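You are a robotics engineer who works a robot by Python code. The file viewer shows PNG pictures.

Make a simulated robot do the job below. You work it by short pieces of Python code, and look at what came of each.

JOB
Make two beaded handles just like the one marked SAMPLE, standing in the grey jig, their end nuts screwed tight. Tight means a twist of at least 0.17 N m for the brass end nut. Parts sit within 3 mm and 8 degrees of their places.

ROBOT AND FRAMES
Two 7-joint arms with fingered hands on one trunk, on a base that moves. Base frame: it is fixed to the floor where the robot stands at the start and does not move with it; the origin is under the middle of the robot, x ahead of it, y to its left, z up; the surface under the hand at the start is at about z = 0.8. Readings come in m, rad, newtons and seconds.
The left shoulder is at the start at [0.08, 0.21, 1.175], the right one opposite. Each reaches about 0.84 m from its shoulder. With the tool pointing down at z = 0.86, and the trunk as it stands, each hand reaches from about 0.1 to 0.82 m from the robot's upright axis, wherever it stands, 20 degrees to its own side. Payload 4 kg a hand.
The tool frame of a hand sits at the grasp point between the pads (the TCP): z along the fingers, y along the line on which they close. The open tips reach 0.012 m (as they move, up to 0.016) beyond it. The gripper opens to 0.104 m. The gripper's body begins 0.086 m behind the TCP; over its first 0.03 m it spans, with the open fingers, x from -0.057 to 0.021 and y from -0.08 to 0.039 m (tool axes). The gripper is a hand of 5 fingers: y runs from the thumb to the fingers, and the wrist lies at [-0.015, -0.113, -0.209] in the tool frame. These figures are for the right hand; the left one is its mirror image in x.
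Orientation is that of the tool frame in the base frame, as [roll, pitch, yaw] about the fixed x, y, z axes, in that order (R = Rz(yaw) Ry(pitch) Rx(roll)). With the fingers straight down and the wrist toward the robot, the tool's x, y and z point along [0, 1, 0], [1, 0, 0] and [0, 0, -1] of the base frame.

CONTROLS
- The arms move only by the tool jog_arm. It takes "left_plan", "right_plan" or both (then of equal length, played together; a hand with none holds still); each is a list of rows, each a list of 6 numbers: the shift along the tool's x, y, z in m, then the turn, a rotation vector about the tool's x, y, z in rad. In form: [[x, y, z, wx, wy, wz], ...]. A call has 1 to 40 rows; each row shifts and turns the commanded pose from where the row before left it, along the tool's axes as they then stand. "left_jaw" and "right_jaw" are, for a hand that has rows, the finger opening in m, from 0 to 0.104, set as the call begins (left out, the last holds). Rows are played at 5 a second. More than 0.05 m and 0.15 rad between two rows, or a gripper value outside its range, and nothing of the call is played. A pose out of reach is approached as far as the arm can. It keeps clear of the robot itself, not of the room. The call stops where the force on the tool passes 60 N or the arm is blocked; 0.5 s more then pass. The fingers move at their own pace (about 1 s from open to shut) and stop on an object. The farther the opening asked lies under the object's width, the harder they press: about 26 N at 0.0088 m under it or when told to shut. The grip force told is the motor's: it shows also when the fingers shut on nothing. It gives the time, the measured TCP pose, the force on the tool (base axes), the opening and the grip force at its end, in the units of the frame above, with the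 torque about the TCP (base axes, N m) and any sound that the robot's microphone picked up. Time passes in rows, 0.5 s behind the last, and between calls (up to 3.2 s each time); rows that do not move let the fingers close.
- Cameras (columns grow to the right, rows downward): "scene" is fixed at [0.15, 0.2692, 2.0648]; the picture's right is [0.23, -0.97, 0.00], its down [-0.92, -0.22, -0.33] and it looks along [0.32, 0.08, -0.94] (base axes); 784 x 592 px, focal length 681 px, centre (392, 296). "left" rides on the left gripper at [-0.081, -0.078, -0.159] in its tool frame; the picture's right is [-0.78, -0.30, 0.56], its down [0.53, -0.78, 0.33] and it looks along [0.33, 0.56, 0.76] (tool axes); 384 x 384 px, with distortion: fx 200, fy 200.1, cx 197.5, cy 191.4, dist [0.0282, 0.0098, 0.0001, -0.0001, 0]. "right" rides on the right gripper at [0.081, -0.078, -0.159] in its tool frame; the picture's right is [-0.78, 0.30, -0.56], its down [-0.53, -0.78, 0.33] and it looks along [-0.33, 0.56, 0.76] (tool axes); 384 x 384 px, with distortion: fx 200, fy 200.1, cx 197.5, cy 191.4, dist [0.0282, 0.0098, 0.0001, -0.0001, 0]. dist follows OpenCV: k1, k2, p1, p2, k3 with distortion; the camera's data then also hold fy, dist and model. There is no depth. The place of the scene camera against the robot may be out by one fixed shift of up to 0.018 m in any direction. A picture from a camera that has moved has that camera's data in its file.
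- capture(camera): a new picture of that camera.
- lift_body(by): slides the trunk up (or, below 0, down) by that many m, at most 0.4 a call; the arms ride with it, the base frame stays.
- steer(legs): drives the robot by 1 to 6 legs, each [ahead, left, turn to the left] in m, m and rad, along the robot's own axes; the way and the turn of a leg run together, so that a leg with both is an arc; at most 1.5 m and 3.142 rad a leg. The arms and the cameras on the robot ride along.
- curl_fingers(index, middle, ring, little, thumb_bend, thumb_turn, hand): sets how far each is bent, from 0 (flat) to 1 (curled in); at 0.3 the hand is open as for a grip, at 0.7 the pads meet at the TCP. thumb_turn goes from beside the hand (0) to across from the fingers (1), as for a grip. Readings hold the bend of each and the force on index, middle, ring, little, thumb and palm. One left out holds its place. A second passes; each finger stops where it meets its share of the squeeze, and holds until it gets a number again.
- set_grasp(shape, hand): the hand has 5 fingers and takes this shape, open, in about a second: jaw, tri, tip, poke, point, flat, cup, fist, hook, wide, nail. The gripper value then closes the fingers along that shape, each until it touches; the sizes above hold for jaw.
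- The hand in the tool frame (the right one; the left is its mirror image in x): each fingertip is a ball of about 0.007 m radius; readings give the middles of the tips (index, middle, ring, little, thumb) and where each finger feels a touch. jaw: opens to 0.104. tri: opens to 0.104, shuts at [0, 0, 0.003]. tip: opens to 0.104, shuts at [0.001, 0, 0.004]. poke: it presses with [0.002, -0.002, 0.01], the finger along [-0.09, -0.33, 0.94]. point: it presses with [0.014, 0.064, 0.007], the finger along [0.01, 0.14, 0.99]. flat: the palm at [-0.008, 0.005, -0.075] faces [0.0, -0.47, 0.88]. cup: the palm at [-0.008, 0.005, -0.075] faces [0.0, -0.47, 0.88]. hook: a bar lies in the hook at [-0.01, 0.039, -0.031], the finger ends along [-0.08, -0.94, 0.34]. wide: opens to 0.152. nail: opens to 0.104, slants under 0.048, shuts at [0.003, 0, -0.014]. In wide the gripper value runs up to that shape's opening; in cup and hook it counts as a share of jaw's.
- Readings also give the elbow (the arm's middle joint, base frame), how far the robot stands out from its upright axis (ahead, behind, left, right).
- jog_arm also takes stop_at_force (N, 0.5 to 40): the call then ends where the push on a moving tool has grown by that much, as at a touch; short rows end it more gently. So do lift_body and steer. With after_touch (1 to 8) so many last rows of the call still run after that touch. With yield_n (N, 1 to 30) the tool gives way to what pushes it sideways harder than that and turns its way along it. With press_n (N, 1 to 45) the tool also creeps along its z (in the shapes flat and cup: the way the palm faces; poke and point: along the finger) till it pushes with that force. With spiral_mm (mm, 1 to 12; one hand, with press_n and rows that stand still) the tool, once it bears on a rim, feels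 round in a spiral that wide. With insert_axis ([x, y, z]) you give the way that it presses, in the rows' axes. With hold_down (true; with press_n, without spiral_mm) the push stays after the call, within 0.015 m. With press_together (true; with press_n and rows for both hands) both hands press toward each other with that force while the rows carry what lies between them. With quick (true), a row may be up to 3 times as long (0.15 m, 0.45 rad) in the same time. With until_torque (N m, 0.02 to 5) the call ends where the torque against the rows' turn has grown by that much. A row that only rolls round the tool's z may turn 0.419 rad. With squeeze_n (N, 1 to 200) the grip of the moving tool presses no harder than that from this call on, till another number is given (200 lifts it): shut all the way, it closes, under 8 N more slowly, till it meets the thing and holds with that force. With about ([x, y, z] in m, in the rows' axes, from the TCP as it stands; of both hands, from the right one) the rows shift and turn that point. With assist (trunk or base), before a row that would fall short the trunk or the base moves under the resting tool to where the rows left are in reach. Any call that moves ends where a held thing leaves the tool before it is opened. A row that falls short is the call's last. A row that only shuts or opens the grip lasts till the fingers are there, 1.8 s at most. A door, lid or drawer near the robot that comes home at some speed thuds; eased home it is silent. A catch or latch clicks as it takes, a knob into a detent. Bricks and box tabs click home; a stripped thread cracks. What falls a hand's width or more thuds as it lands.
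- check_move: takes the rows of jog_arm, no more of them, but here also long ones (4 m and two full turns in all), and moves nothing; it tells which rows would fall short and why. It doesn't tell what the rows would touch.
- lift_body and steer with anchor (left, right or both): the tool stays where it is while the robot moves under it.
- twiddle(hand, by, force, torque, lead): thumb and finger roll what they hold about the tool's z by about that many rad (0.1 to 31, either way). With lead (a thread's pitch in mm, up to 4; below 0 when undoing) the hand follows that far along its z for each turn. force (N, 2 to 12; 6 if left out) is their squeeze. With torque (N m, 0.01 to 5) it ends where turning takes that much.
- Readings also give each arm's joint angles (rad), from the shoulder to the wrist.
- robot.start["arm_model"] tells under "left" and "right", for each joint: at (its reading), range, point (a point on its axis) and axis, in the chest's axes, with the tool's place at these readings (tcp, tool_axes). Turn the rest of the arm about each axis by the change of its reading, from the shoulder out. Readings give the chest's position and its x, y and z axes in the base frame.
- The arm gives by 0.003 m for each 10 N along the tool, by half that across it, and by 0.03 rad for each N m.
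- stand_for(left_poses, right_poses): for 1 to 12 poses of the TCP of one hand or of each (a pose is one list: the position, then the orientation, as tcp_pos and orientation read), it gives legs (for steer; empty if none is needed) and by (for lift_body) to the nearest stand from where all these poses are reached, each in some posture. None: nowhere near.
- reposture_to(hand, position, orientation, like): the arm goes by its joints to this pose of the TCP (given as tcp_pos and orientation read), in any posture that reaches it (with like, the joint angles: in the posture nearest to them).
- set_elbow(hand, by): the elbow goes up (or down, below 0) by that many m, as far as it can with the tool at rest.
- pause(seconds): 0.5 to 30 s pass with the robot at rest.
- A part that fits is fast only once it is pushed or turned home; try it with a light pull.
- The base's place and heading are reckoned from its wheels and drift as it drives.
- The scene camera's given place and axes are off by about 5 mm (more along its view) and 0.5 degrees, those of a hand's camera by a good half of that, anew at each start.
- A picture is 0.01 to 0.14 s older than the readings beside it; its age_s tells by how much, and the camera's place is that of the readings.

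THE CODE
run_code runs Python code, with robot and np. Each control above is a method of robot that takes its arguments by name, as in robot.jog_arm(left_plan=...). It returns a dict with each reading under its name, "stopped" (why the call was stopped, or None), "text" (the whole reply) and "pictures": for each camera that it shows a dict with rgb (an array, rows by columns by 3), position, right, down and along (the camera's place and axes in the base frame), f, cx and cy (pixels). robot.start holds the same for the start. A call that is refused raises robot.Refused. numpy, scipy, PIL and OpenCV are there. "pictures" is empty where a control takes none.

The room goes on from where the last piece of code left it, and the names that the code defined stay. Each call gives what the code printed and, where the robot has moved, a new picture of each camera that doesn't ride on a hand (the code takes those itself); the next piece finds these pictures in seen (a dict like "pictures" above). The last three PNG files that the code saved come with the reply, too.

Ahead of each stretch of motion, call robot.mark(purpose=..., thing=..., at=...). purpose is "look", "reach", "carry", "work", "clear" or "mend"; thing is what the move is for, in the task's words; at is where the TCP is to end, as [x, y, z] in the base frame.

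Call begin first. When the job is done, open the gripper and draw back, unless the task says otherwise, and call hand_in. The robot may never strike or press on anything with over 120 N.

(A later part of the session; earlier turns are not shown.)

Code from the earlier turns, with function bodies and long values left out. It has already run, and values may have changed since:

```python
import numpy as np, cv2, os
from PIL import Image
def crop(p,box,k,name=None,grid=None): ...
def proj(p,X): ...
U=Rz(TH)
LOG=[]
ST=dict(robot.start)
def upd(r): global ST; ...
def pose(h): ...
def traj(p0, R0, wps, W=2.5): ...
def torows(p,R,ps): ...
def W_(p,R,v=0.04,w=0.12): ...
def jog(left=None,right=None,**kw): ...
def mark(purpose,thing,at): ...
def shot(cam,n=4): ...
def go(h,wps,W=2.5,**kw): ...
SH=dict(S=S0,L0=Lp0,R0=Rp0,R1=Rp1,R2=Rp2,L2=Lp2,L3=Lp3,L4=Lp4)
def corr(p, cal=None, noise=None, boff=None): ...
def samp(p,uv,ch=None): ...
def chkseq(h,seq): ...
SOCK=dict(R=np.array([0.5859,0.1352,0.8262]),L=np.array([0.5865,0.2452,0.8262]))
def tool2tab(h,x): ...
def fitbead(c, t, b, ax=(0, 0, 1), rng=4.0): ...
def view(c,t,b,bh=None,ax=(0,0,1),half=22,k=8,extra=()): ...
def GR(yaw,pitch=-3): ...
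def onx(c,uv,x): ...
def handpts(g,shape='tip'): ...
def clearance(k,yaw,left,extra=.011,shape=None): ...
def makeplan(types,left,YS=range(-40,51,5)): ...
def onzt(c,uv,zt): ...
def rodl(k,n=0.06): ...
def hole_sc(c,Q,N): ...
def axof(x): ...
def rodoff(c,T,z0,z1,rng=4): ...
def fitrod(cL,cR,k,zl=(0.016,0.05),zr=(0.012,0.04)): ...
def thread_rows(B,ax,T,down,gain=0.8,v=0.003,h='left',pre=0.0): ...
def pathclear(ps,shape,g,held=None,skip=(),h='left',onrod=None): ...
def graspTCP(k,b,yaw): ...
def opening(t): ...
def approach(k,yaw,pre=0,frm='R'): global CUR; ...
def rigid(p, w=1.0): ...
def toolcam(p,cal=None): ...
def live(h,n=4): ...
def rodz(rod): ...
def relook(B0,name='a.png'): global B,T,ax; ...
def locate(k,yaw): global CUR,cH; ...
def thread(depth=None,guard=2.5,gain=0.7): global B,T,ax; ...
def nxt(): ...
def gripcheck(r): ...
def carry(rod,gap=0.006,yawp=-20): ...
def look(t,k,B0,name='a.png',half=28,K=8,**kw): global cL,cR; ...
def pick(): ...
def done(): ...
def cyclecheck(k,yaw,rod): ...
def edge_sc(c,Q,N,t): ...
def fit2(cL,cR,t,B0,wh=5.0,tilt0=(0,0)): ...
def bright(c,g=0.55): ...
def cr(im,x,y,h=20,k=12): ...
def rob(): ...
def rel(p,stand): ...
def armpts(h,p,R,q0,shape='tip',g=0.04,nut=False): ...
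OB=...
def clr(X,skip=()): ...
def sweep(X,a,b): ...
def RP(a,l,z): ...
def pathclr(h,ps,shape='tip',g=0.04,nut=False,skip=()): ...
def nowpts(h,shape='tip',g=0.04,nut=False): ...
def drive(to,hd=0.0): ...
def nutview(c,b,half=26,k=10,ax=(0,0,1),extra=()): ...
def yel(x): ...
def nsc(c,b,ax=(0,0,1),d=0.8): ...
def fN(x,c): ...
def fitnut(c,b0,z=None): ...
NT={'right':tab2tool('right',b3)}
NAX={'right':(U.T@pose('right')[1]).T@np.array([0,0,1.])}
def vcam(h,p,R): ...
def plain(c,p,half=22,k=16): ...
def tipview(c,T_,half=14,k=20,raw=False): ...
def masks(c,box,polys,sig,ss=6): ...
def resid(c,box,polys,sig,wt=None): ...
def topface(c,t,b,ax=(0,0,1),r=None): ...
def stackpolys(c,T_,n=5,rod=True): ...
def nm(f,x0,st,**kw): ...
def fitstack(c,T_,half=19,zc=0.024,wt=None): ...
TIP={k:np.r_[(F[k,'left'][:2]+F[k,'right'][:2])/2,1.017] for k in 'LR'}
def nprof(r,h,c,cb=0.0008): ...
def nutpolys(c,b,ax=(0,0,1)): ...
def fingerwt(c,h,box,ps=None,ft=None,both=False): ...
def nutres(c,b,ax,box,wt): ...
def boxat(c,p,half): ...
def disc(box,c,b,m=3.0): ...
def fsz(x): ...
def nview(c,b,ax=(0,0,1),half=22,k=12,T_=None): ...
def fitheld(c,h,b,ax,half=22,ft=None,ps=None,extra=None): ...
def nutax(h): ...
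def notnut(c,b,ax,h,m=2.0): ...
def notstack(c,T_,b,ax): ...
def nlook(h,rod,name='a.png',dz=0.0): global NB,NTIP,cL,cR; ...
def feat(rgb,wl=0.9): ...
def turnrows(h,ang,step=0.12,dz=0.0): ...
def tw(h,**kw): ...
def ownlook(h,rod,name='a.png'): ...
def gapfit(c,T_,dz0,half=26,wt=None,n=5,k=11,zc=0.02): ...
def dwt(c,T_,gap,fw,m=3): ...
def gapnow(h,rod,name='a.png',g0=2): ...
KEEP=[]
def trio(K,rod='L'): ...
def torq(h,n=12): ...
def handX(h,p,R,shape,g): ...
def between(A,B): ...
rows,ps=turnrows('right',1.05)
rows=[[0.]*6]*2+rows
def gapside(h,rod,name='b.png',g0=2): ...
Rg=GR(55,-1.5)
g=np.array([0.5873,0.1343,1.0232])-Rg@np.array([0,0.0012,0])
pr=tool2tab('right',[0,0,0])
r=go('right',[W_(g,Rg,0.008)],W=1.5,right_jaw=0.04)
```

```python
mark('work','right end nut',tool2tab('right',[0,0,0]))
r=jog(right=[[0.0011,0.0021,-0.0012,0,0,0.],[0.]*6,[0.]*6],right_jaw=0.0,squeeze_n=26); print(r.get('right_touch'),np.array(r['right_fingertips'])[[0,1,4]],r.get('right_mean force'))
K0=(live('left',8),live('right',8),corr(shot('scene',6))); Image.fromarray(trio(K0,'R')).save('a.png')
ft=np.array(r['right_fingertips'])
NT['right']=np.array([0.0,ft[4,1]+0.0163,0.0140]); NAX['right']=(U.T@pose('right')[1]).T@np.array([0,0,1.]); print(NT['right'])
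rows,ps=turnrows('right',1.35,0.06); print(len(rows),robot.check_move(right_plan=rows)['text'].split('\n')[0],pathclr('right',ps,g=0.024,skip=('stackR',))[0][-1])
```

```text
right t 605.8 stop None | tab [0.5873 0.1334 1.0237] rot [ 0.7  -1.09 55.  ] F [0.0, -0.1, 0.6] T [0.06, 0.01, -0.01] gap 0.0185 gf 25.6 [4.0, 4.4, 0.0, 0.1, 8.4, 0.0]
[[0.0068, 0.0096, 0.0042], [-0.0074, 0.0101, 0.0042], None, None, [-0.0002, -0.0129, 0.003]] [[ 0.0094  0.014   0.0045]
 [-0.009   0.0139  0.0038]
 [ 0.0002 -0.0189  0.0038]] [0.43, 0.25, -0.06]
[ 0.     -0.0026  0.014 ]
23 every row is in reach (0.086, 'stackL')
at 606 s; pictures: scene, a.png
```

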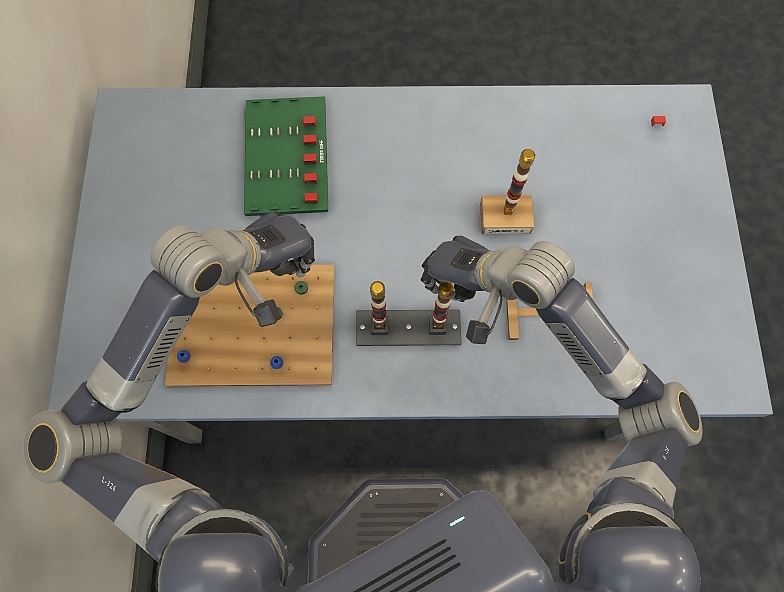

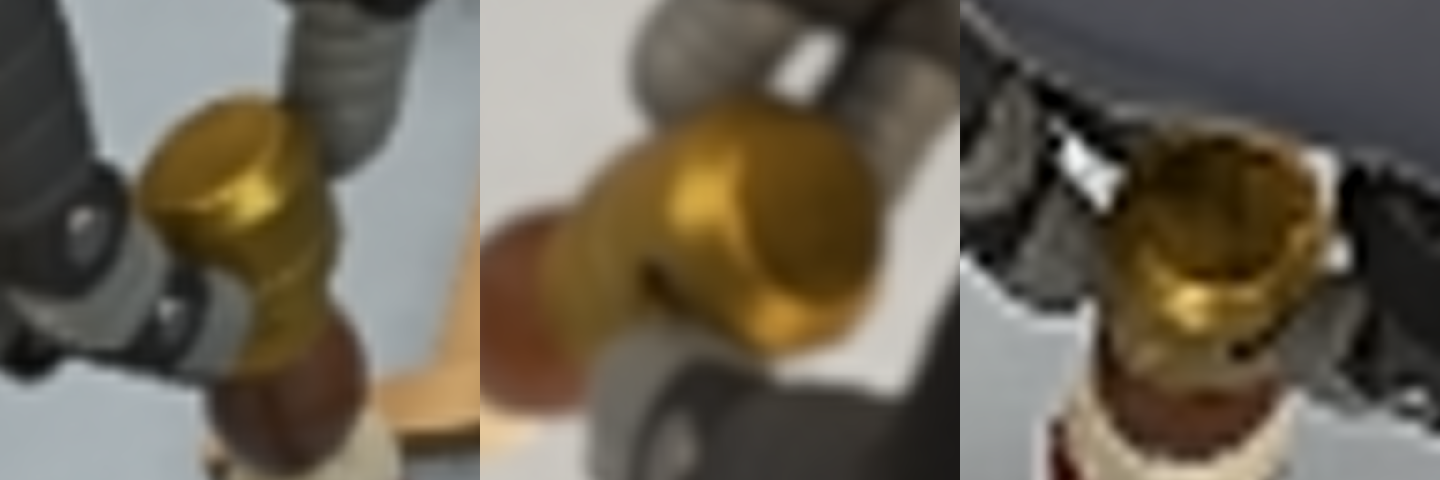

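```python
NT['right']=np.array([0.0,-0.0005,0.0140])
rows,ps=turnrows('right',1.35,0.06)
r=jog(right=[[0.]*6]*3+rows,until_torque=0.22)
print([l for l in r['text'].split('\n') if l.startswith(('stopped','heard','right_touch','right_fingertips','right_mean'))])
K1=(live('left',2),live('right',2),corr(shot('scene',2))); Image.fromarray(np.vstack([trio(K0,'R'),trio(K1,'R')])).save('a.png')
```

```text
right t 611.6 stop None | tab [0.5876 0.1338 1.0237] rot [  0.37  -1.4  -22.12] F [0.9, -0.2, -0.5] T [-0.05, -0.03, 0.11] gap 0.0142 gf 26.3 [15.5, 14.1, 0.0, 0.1, 24.0, 0.0]
['right_fingertips: [[0.0083, 0.0141, 0.0042], [-0.0096, 0.0138, 0.0043], [-0.025, -0.0037, -0.0657], [-0.0365, -0.0066, -0.07], [-0.0016, -0.0173, 0.0022]]', 'right_touch: [[0.0056, 0.0106, 0.0038], [-0.0082, 0.0101, 0.0037], -, -, [-0.0008, -0.013, 0.0036]]']
at 612 s; pictures: scene, a.png
```

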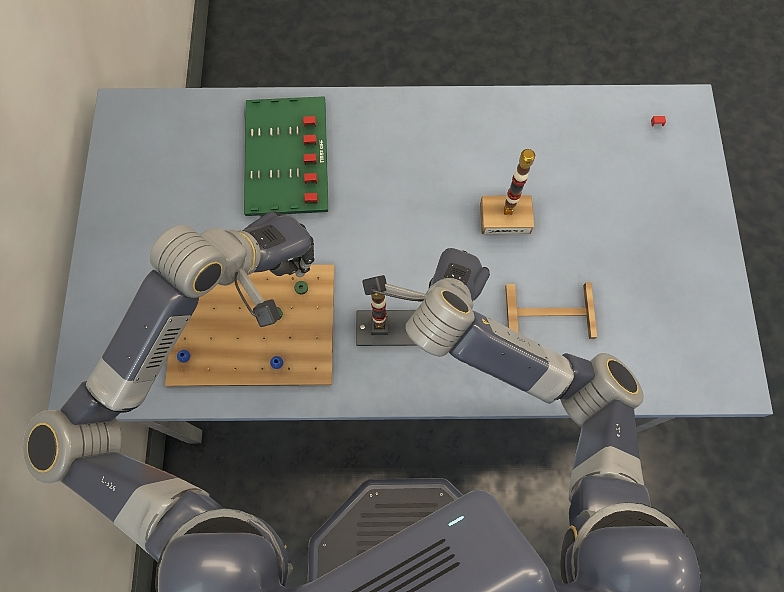

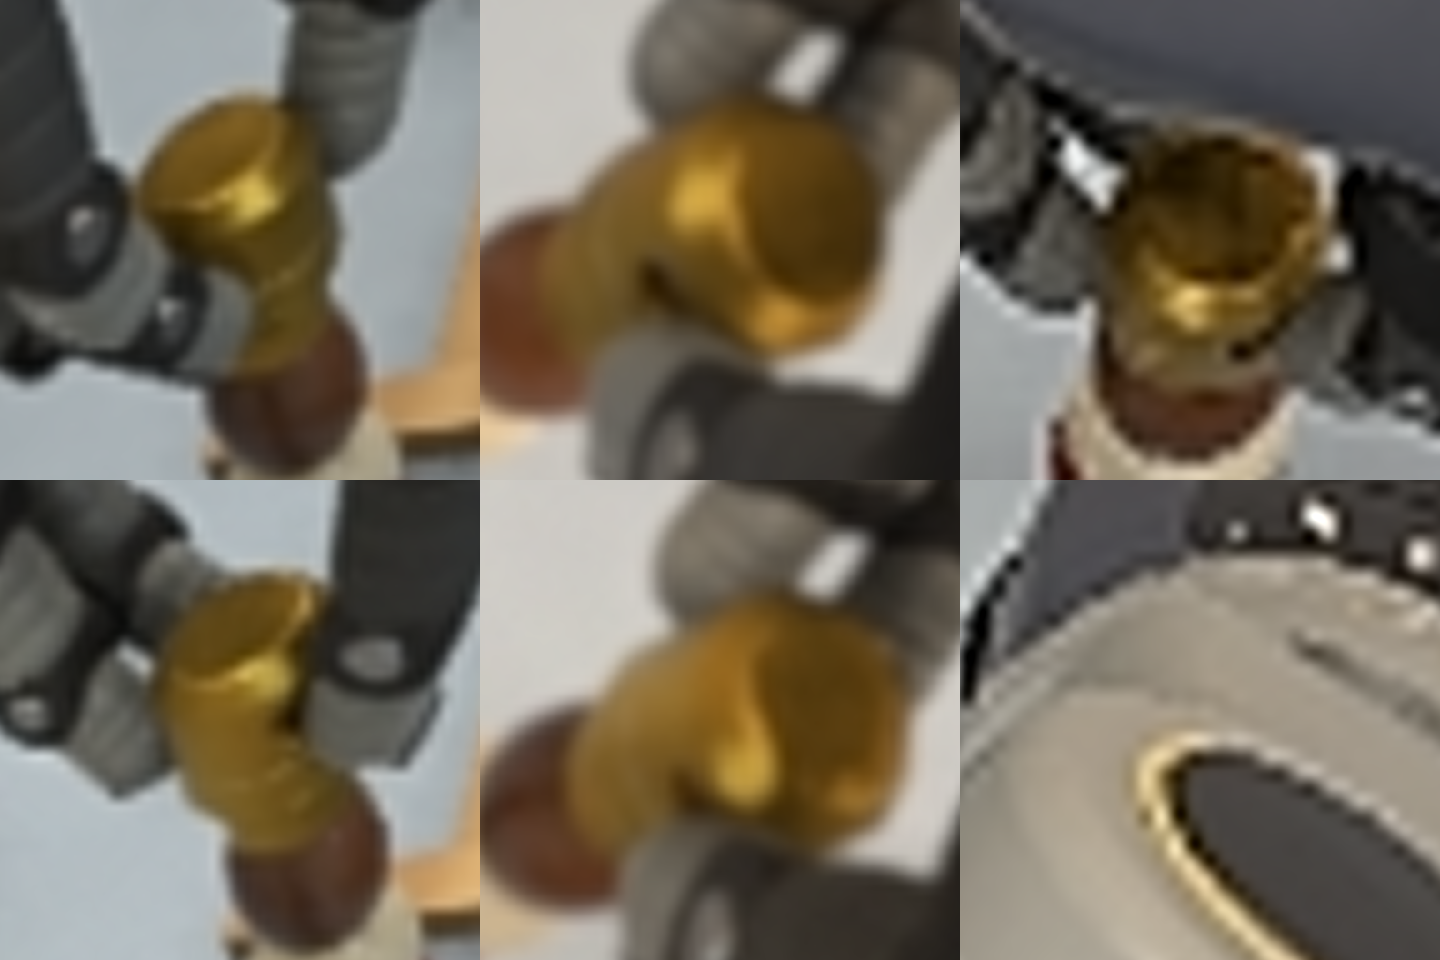

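```python
NT['right']=np.array([0.0,-0.001,0.0140]); NAX['right']=(U.T@pose('right')[1]).T@np.array([0,0,1.])
rows,ps=turnrows('right',0.85,0.06); tx=robot.check_move(right_plan=rows)['text'].split('\n')[0]
OB['stackL']=(TIP['L'][:2],.014,1.035); OB['stackR']=(TIP['R'][:2],.014,1.035)
cl=pathclr('right',ps,g=0.024,skip=('stackR',)); XL=nowpts('left'); bt=[round(between(XL,handX('right',*p_,'tip',0.024)),3) for p_ in ps[::3]+ps[-1:]]
print(len(rows),tx,cl[0][-1],cl[1],bt,ST['right_joint angles'])
if tx.startswith('every') and min(bt)>0.02 and min(cl[0])[0]>0.02:
    r=jog(right=rows,until_torque=0.11)
    print([l for l in r['text'].split('\n') if l.startswith(('stopped','heard','right_touch','right_fingertips','right_mean'))])
    K2=(live('left',2),live('right',2),corr(shot('scene',2))); Image.fromarray(trio(K2,'R')).save('a.png')
```

```text
15 every row is in reach (0.051, 'stackL') [ 0.    1.78 -1.93  1.38  1.47 -1.82  2.54] [np.float64(0.079), np.float64(0.066), np.float64(0.057), np.float64(0.055), np.float64(0.059), np.float64(0.058)] [0.194, 0.925, -1.065, 1.794, 0.192, -2.012, 1.271]
right t 615.6 stop stopped in row 14 (right hand): the torque grew by the amount asked; the commanded pose is now the measured one | tab [0.5877 0.1338 1.0235] rot [ -0.48  -1.8  -63.49] F [0.5, 0.6, 1.3] T [0.05, 0.02, 0.2] gap 0.0134 gf 25.7 [18.0, 12.1, 0.1, 0.0, 25.2, 0.0]
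['right_fingertips: [[0.0085, 0.0129, 0.0044], [-0.0096, 0.0138, 0.0043], [-0.025, -0.0037, -0.0657], [-0.0365, -0.0066, -0.07], [-0.0021, -0.0168, 0.0022]]', 'right_touch: [[0.0062, 0.0099, 0.0038], [-0.0073, 0.0101, 0.0039], -, -, [-0.0012, -0.0116, 0.003]]', 'stopped in row 14 (right hand): the torque grew by the amount asked; the commanded pose is now the measured one']
at 616 s; pictures: scene, a.png
```

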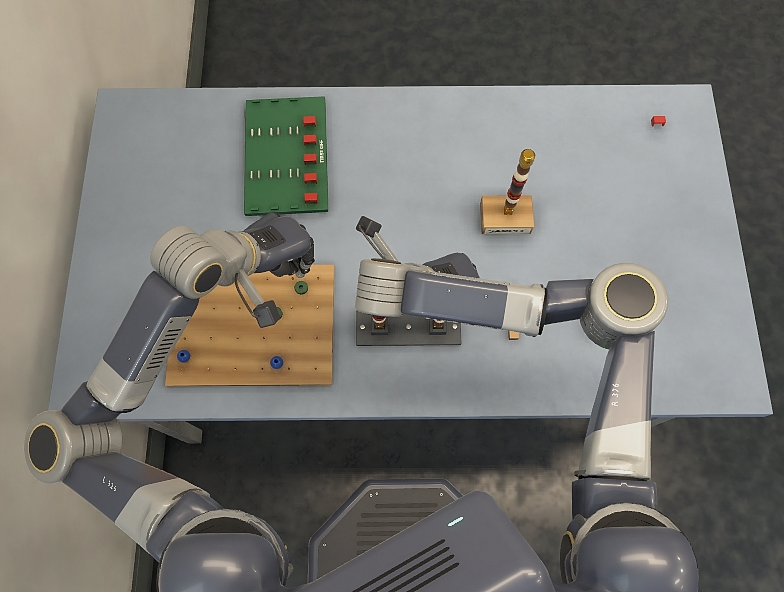

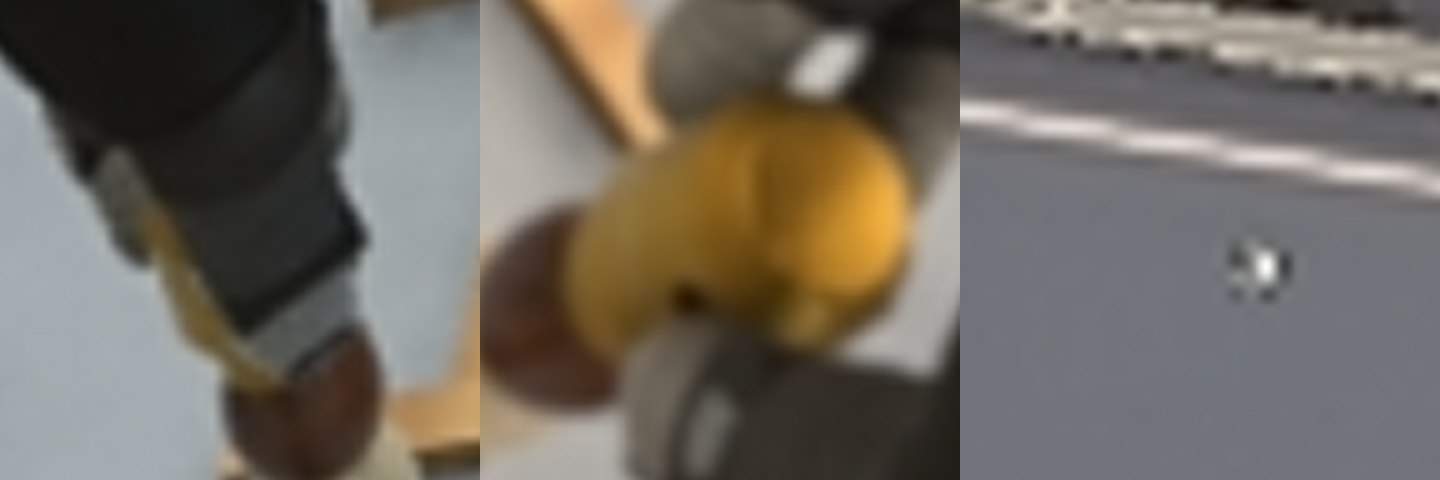

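```python
NAX['right']=(U.T@pose('right')[1]).T@np.array([0,0,1.]); NT['right']=np.array([-0.0005,-0.001,0.0140])
rows,ps=turnrows('right',0.13,0.045); assert robot.check_move(right_plan=rows)['text'].startswith('every')
r=jog(right=rows)
print([l for l in r['text'].split('\n') if l.startswith(('stopped','heard','right_touch','right_fingertips','right_mean'))])
K3=live('right',1)
if r['stopped'] is None:
    mark('clear','right end nut',tool2tab('right',[0,0,0]))
    r=jog(right=[[0.]*6]*2,right_jaw=0.055); print([l for l in r['text'].split('\n') if l.startswith(('stopped','heard','right_touch'))])
K4=live('right',6)
Image.fromarray(np.hstack([crop(k_,boxat(k_,TIP['R']-[0,0,.01],34),10) for k_ in (K3,K4)])).save('a.png'); print(ST['right_joint angles'],U.T@ST['right_elbow'])
```

```text
right t 616.7 stop None | tab [0.5875 0.1331 1.0233] rot [ -0.59  -1.88 -71.11] F [-1.5, -1.9, 0.2] T [-0.05, -0.02, -0.05] gap 0.012 gf 20.8 [18.9, 0.0, 0.0, 0.0, 17.4, 0.1]
['right_fingertips: [[0.0073, 0.0182, 0.0047], [-0.0098, 0.0003, -0.0023], [-0.025, -0.0037, -0.0657], [-0.0365, -0.0066, -0.07], [0.0073, -0.013, 0.002]]', 'right_touch: [[0.0083, 0.0154, 0.0052], -, -, -, [0.0095, -0.0073, 0.0024]]']
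right t 619.1 stop None | tab [0.5873 0.1332 1.0236] rot [ -0.4   -1.93 -71.05] F [-0.4, -0.4, 0.2] T [0.0, 0.02, 0.03] gap 0.0554 gf 0.1 [0.0, 0.0, 0.1, 0.0, 0.0, 0.0]
[]
[0.045, 1.618, -1.693, 1.382, 1.243, -2.014, 2.505] [ 0.4763 -0.0538  1.264 ]
at 619 s; pictures: scene, a.png
```

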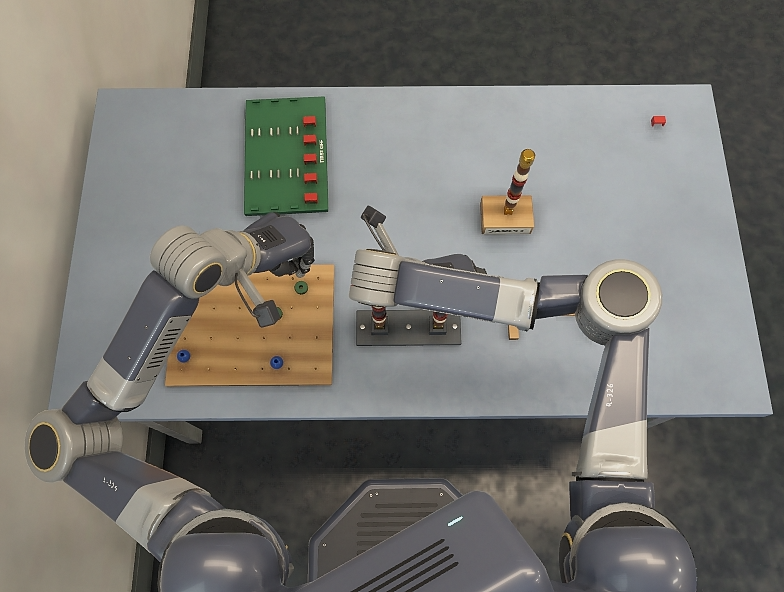

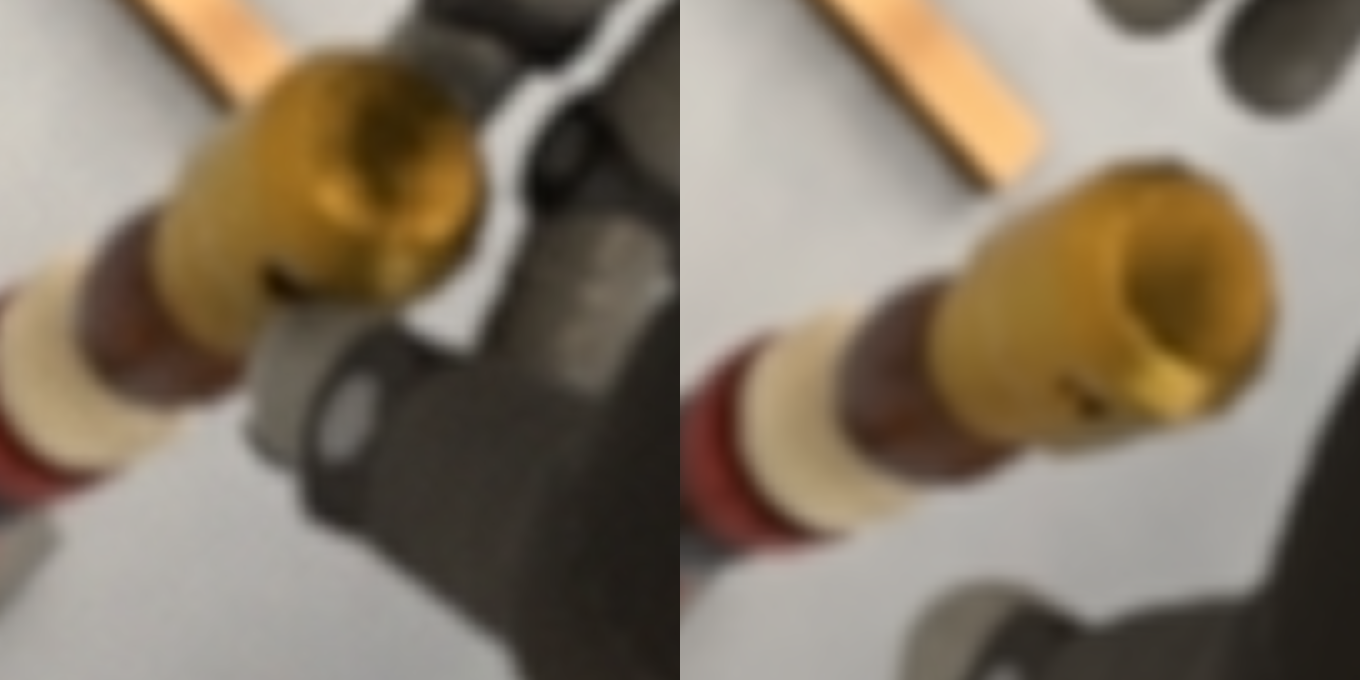

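```python
def nutpos(c,h,rod,ft=None,guess=None):
    b=np.r_[(TIP[rod][:2] if guess is None else guess),1.017-0.0102+0.0025]
    box=boxat(c,b+[0,0,.011],24)
    for it in range(2):
        wt=disc(box,c,b,3.5)*notstack(c,np.r_[b[:2],1.017],b,(0,0,1))(box)
        if ft is not None: wt=wt*fingerwt(c,h,box,c['tcp'],ft)
        r=nm(lambda x:nutres(c,b+np.r_[x*1e-3,0],(0,0,1),box,wt),[0,0],1.2); b=b+np.r_[r.x*1e-3,0]
    return b
def unwrap(c,b,a0,a1,k=5,r=0.012):
    az=np.radians(np.linspace(a0,a1,int((a1-a0)*k))); z=np.linspace(0.021,0.003,90)
    X=b+np.stack([r*np.cos(az)[None]+0*z[:,None],r*np.sin(az)[None]+0*z[:,None],z[:,None]+0*az[None]],-1)
    im=samp(c,proj(c,X.reshape(-1,3))).reshape(len(z),len(az),3); n=np.stack([np.cos(az),np.sin(az),0*az],-1); vis=(n@(c['position']-b))>0
    im=np.clip(im*1.3,0,255)*vis[None,:,None]; im=np.ascontiguousarray(im.astype(np.uint8))
    for a in range(int(np.ceil(a0/10))*10,a1,10):
        x=int((a-a0)*k); cv2.line(im,(x,0),(x,8),(0,255,255),1)
        if a%30==0: cv2.putText(im,str(a),(x-14,22),0,0.45,(0,255,255),1)
    return im
def ftat(h,t): return [l for l in LOG if l.get('clock',0)<=t+1e-6 and h+'_fingertips' in l][-1][h+'_fingertips']
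seq=[KEEP[-1],K0[1],K1[1],K2[1],K4]; ims=[]; o=[]
for c in seq:
    b=nutpos(c,'right','R',ftat('right',c['clock']),guess=(U.T@c['tcp'][0])[:2]); print(c['clock'],b); ims.append(unwrap(c,b,20,260)); o.append(nview(c,b,k=5,half=24))
Image.fromarray(np.vstack(ims+[np.hstack(o)])).save('a.png')
```

```text
604.6 [0.5875 0.1351 1.0093]
605.8 [0.5888 0.1351 1.0093]
611.6 [0.5866 0.1332 1.0093]
615.6 [0.5848 0.133  1.0093]
619.1 [0.5874 0.1336 1.0093]
at 619 s; pictures: a.png
```

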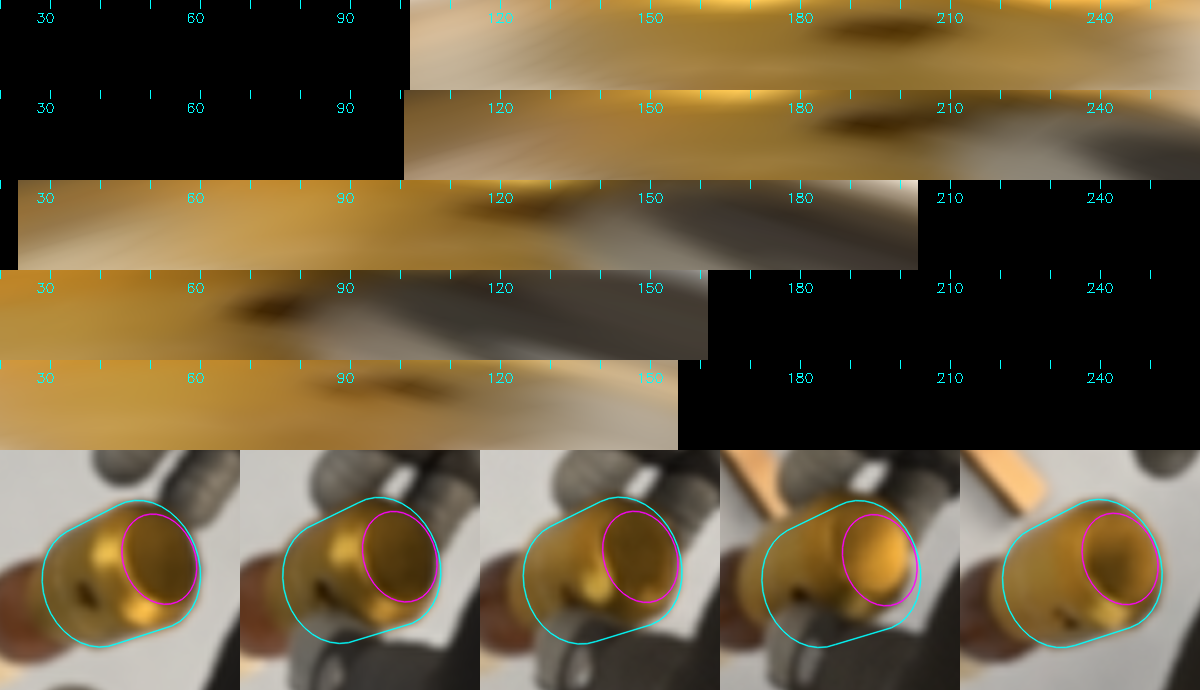

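```python
K5=live('left',16)
def topdown(c,ctr,z,half=0.022,n=300):
    g=np.linspace(half,-half,n); X=np.stack([ctr[0]+g[:,None]+0*g[None],ctr[1]+g[None]+0*g[:,None],np.full((n,n),z)],-1)
    return np.clip(samp(c,proj(c,X.reshape(-1,3))).reshape(n,n,3)*1.3,0,255).astype(np.uint8)
row1=[topdown(c,TIP['R'],0.832) for c in (K0[0],K1[0],K2[0],K5)]
row2=[topdown(c,TIP['R'],0.832) for c in (K0[1],K1[1],K2[1],K4)]
Image.fromarray(np.vstack([np.hstack(row1),np.hstack(row2)])).save('a.png')
```

```text
at 619 s; pictures: a.png
```

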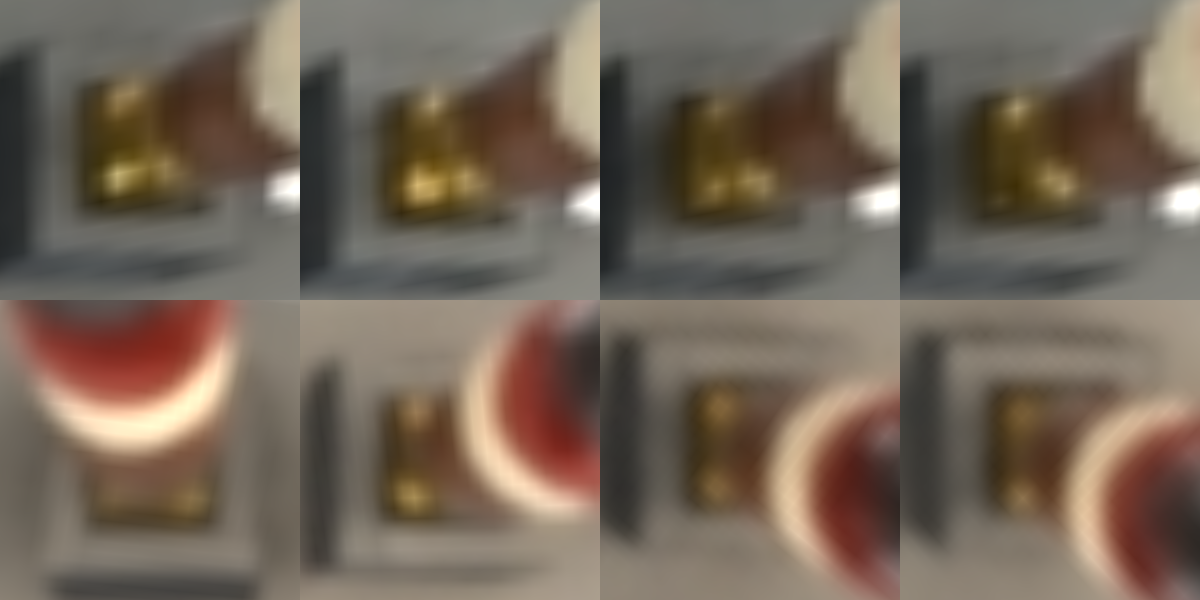

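```python
print([(k['hand'],k['clock']) for k in KEEP])
seq=[KEEP[0],KEEP[1],KEEP[2],KEEP[4],K5]; ims=[]; o=[]
for c in seq:
    near=np.linalg.norm((U.T@c['tcp'][0])[:2]-TIP['L'][:2])<0.02
    b=nutpos(c,'left','L',ftat('left',c['clock']) if near else None,guess=(U.T@c['tcp'][0])[:2] if near else TIP['L'][:2]+[0.0005,-0.001]); print(c['clock'],b); ims.append(unwrap(c,b,20,260)); o.append(nview(c,b,k=5,half=24))
Image.fromarray(np.vstack(ims+[np.hstack(o)])).save('a.png')
```

```text
[('left', 512.2), ('left', 513.5), ('left', 517.7), ('left', 522.1), ('left', 529.5), ('right', 547.4), ('right', 599.0), ('right', 604.6)]
512.2 [0.589  0.2452 1.0093]
513.5 [0.5897 0.2435 1.0093]
517.7 [0.5915 0.2412 1.0093]
529.5 [0.5884 0.2456 1.0093]
619.1 [0.5893 0.2451 1.0093]
at 619 s; pictures: a.png
```

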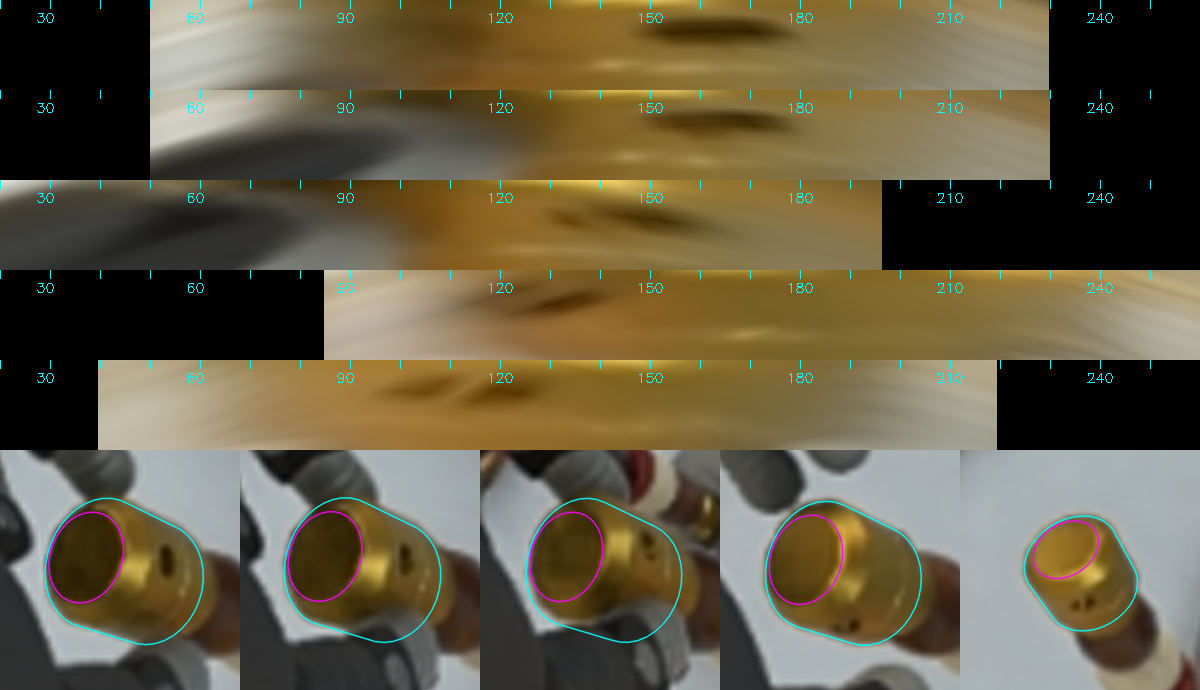

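```python
pr=tool2tab('right',[0,0,0]); Rr=U.T@pose('right')[1]
ENDR,ENDL=np.array([0.53,-0.10,1.10]),np.array([0.53,0.45,1.10])
wR=[W_(pr+[0,0,0.048],GR(-55,-1.5),0.012,0.1),W_(ENDR,GR(5,-1.5),0.035,0.12)]
wL=[W_(ENDL,GR(-25,-1.5),0.012,0.05)]
psR=traj(*pose('right'),wR,2); psL=traj(*pose('left'),wL,2)
print(len(psR),pathclr('right',psR,g=0.08)[0]); print(len(psL),pathclr('left',psL,g=0.08)[0][::3])
rR,rL=torows(*pose('right'),psR),torows(*pose('left'),psL); n=max(len(rR),len(rL)); rR+=[[0.]*6]*(n-len(rR)); rL+=[[0.]*6]*(n-len(rL))
tx=robot.check_move(left_plan=rL,right_plan=rR)['text'].split('\n')[0]; print(tx)
if tx.startswith('every'):
    mark('clear','both handles',ENDR)
    r=jog(left=rL,right=rR,left_jaw=0.08,right_jaw=0.08); print([l for l in r['text'].split('\n') if l.startswith(('stopped','heard'))])
    cL,cR=live('left',10),live('right',10); sS=corr(shot('scene',8))
    Image.fromarray(np.hstack([cv2.resize(c['rgb'].astype(np.uint8),None,fx=2,fy=2,interpolation=cv2.INTER_CUBIC) for c in(cL,cR)])).save('a.png')
    Image.fromarray(np.hstack([crop(sS,(345,265,475,355),7),crop(sS,(470,143,560,233),7)])).save('b.png')
```

```text
15 [(0.014, 'stackR'), (0.023, 'stackR'), (0.024, 'stackR'), (0.029, 'stackR'), (0.033, 'stackR'), (0.035, 'stackR'), (0.046, 'stackR'), (0.068, 'stackR'), (0.095, 'stackR'), (0.124, 'stackR'), (0.154, 'stackR'), (0.179, 'stackR'), (0.2, 'stackR'), (0.208, 'rack'), (0.209, 'rack')]
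11 [(0.096, 'stackL'), (0.116, 'stackL'), (0.144, 'stackL'), (0.152, 'wall')]
every row is in reach
left t 622.6 stop None | tab [0.5297 0.4464 1.1008] rot [ -0.42  -1.36 -24.98] F [0.2, -0.2, -0.5] T [-0.01, -0.02, 0.02] gap 0.0801 gf 0.0 [0.0, 0.0, 0.0, 0.0, 0.1, 0.1]
right t 622.6 stop None | tab [ 0.5314 -0.0995  1.1004] rot [-0.05 -1.53  4.76] F [0.1, -0.5, -0.3] T [0.0, -0.01, -0.01] gap 0.0777 gf 0.1 [0.1, 0.0, 0.0, 0.0, 0.0, 0.0]
[]
at 623 s; pictures: scene, a.png, b.png
```

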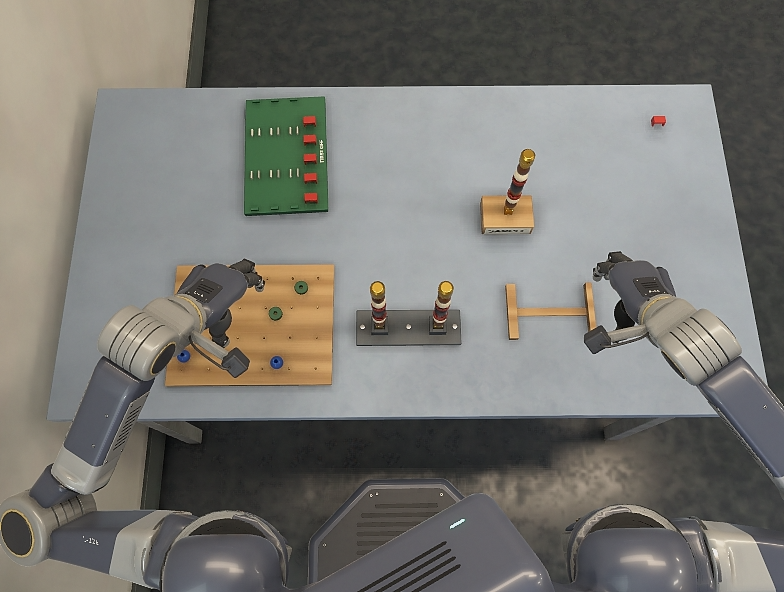

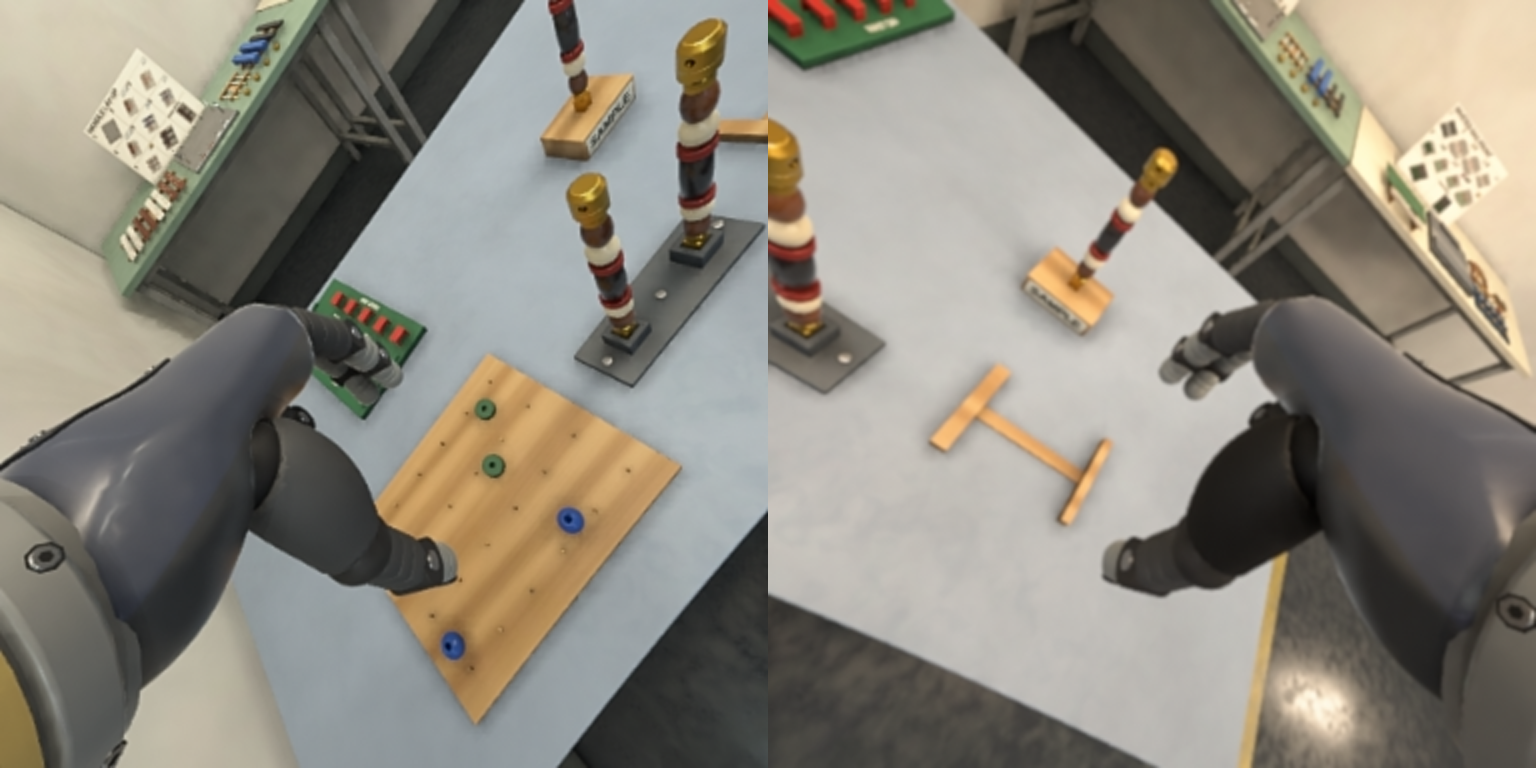

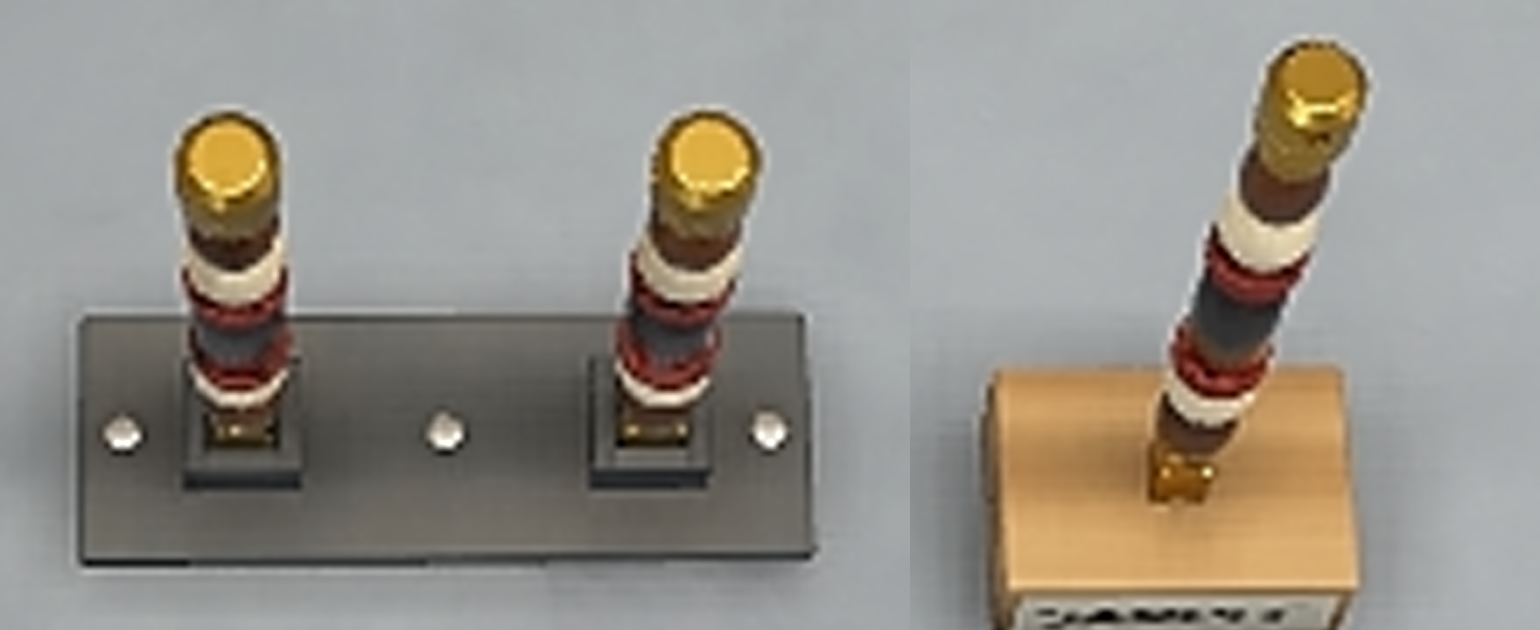

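```python
o=[]
for rod in 'LR':
    T_=TIP[rod]+0; g0=2.5
    for it in range(2):
        x,e,im=gapfit(cL,T_,g0,half=34,k=8,zc=0.02,n=4,wt=dwt(cL,T_,g0,lambda box:1.0)); T_=T_+np.r_[x[:2]*1e-3,0]; g0=x[2]
    xs,es,_=gapfit(sS,np.r_[SOCK[rod][:2],1.017],2.5,half=16,zc=0.01,n=4)
    print(rod,'gap reading',g0,'top off its first place mm',np.round((T_-TIP[rod])*1e3,1),'scene: top off socket mm',xs[:2]); o.append(im)
Image.fromarray(np.hstack(o)).save('a.png')
A0=SH['S']['rgb'].astype(np.uint8)[70:430]; A1=sS['rgb'].astype(np.uint8)[70:430]
Image.fromarray(cv2.resize(np.vstack([A0,A1]),None,fx=1.5,fy=1.5,interpolation=cv2.INTER_CUBIC)).save('b.png')
```

```text
L gap reading 2.8 top off its first place mm [ 0.7 -2.9  0. ] scene: top off socket mm [ 1.11 -0.26]
R gap reading 2.7 top off its first place mm [ 0.2 -2.9  0. ] scene: top off socket mm [ 0.77 -0.  ]
at 623 s; pictures: a.png, b.png
```

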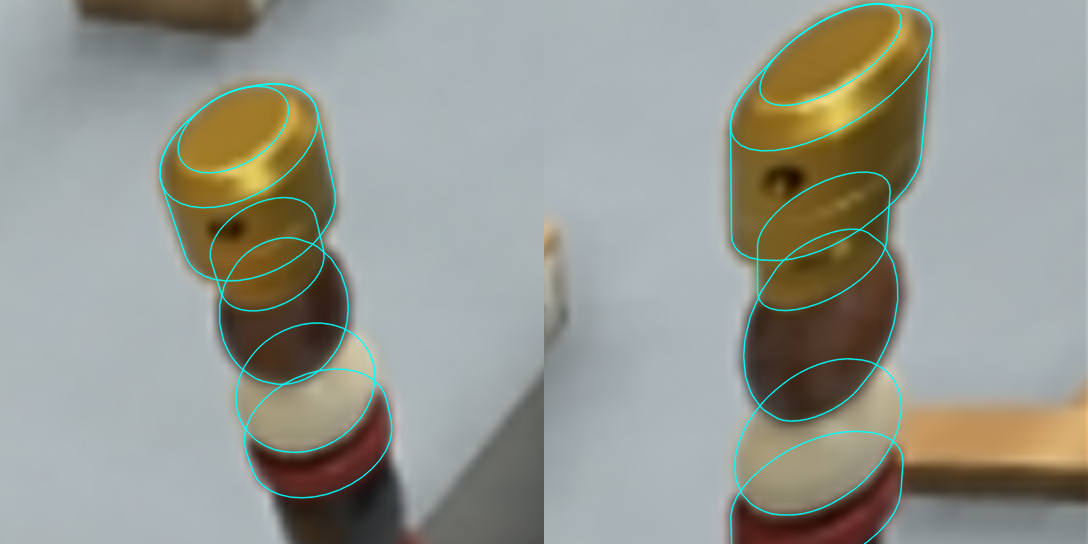

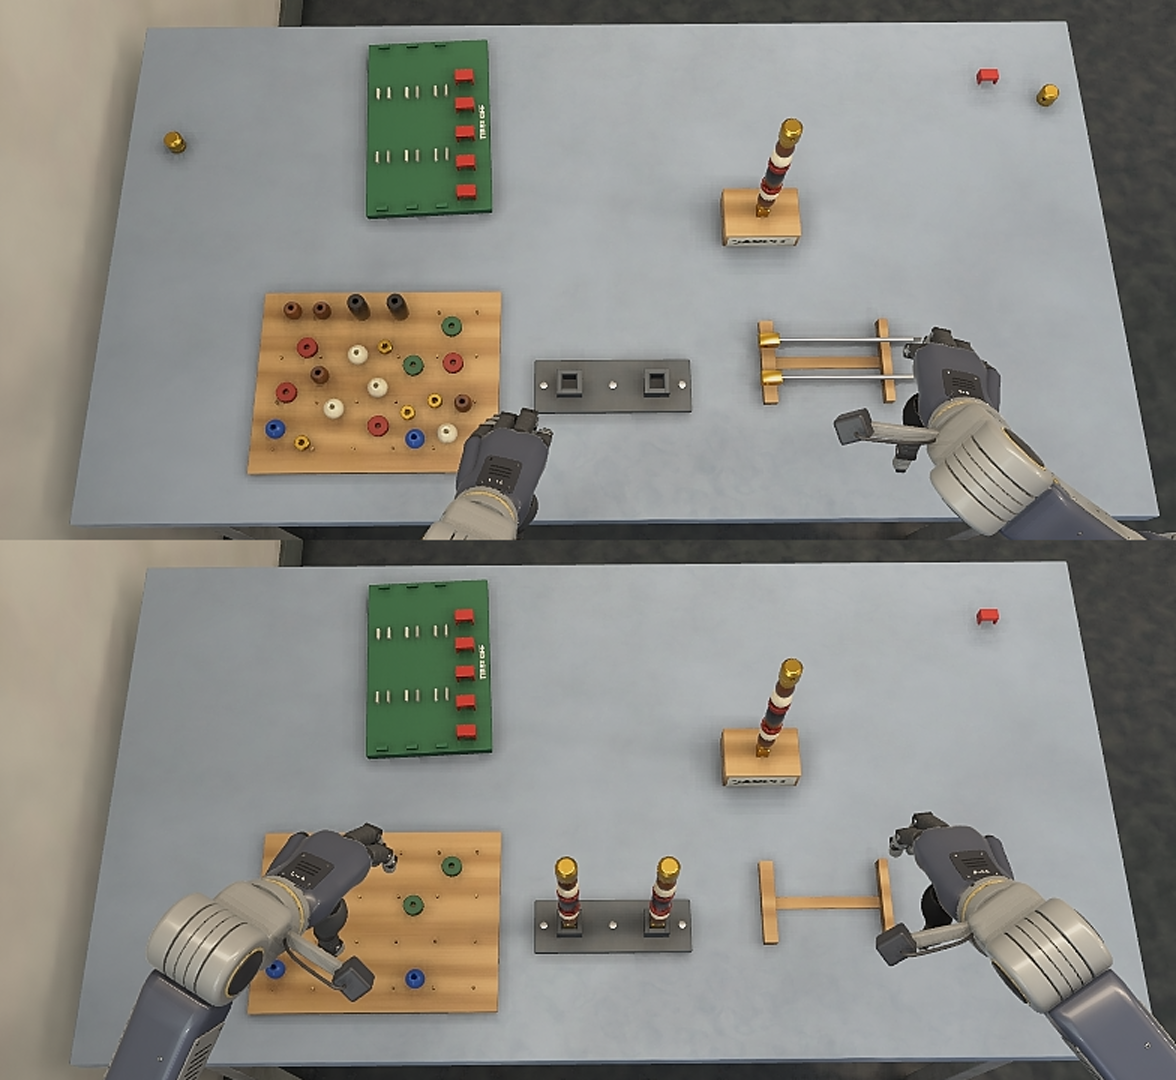

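Request:
hand_in()

```text
Handed in.
```

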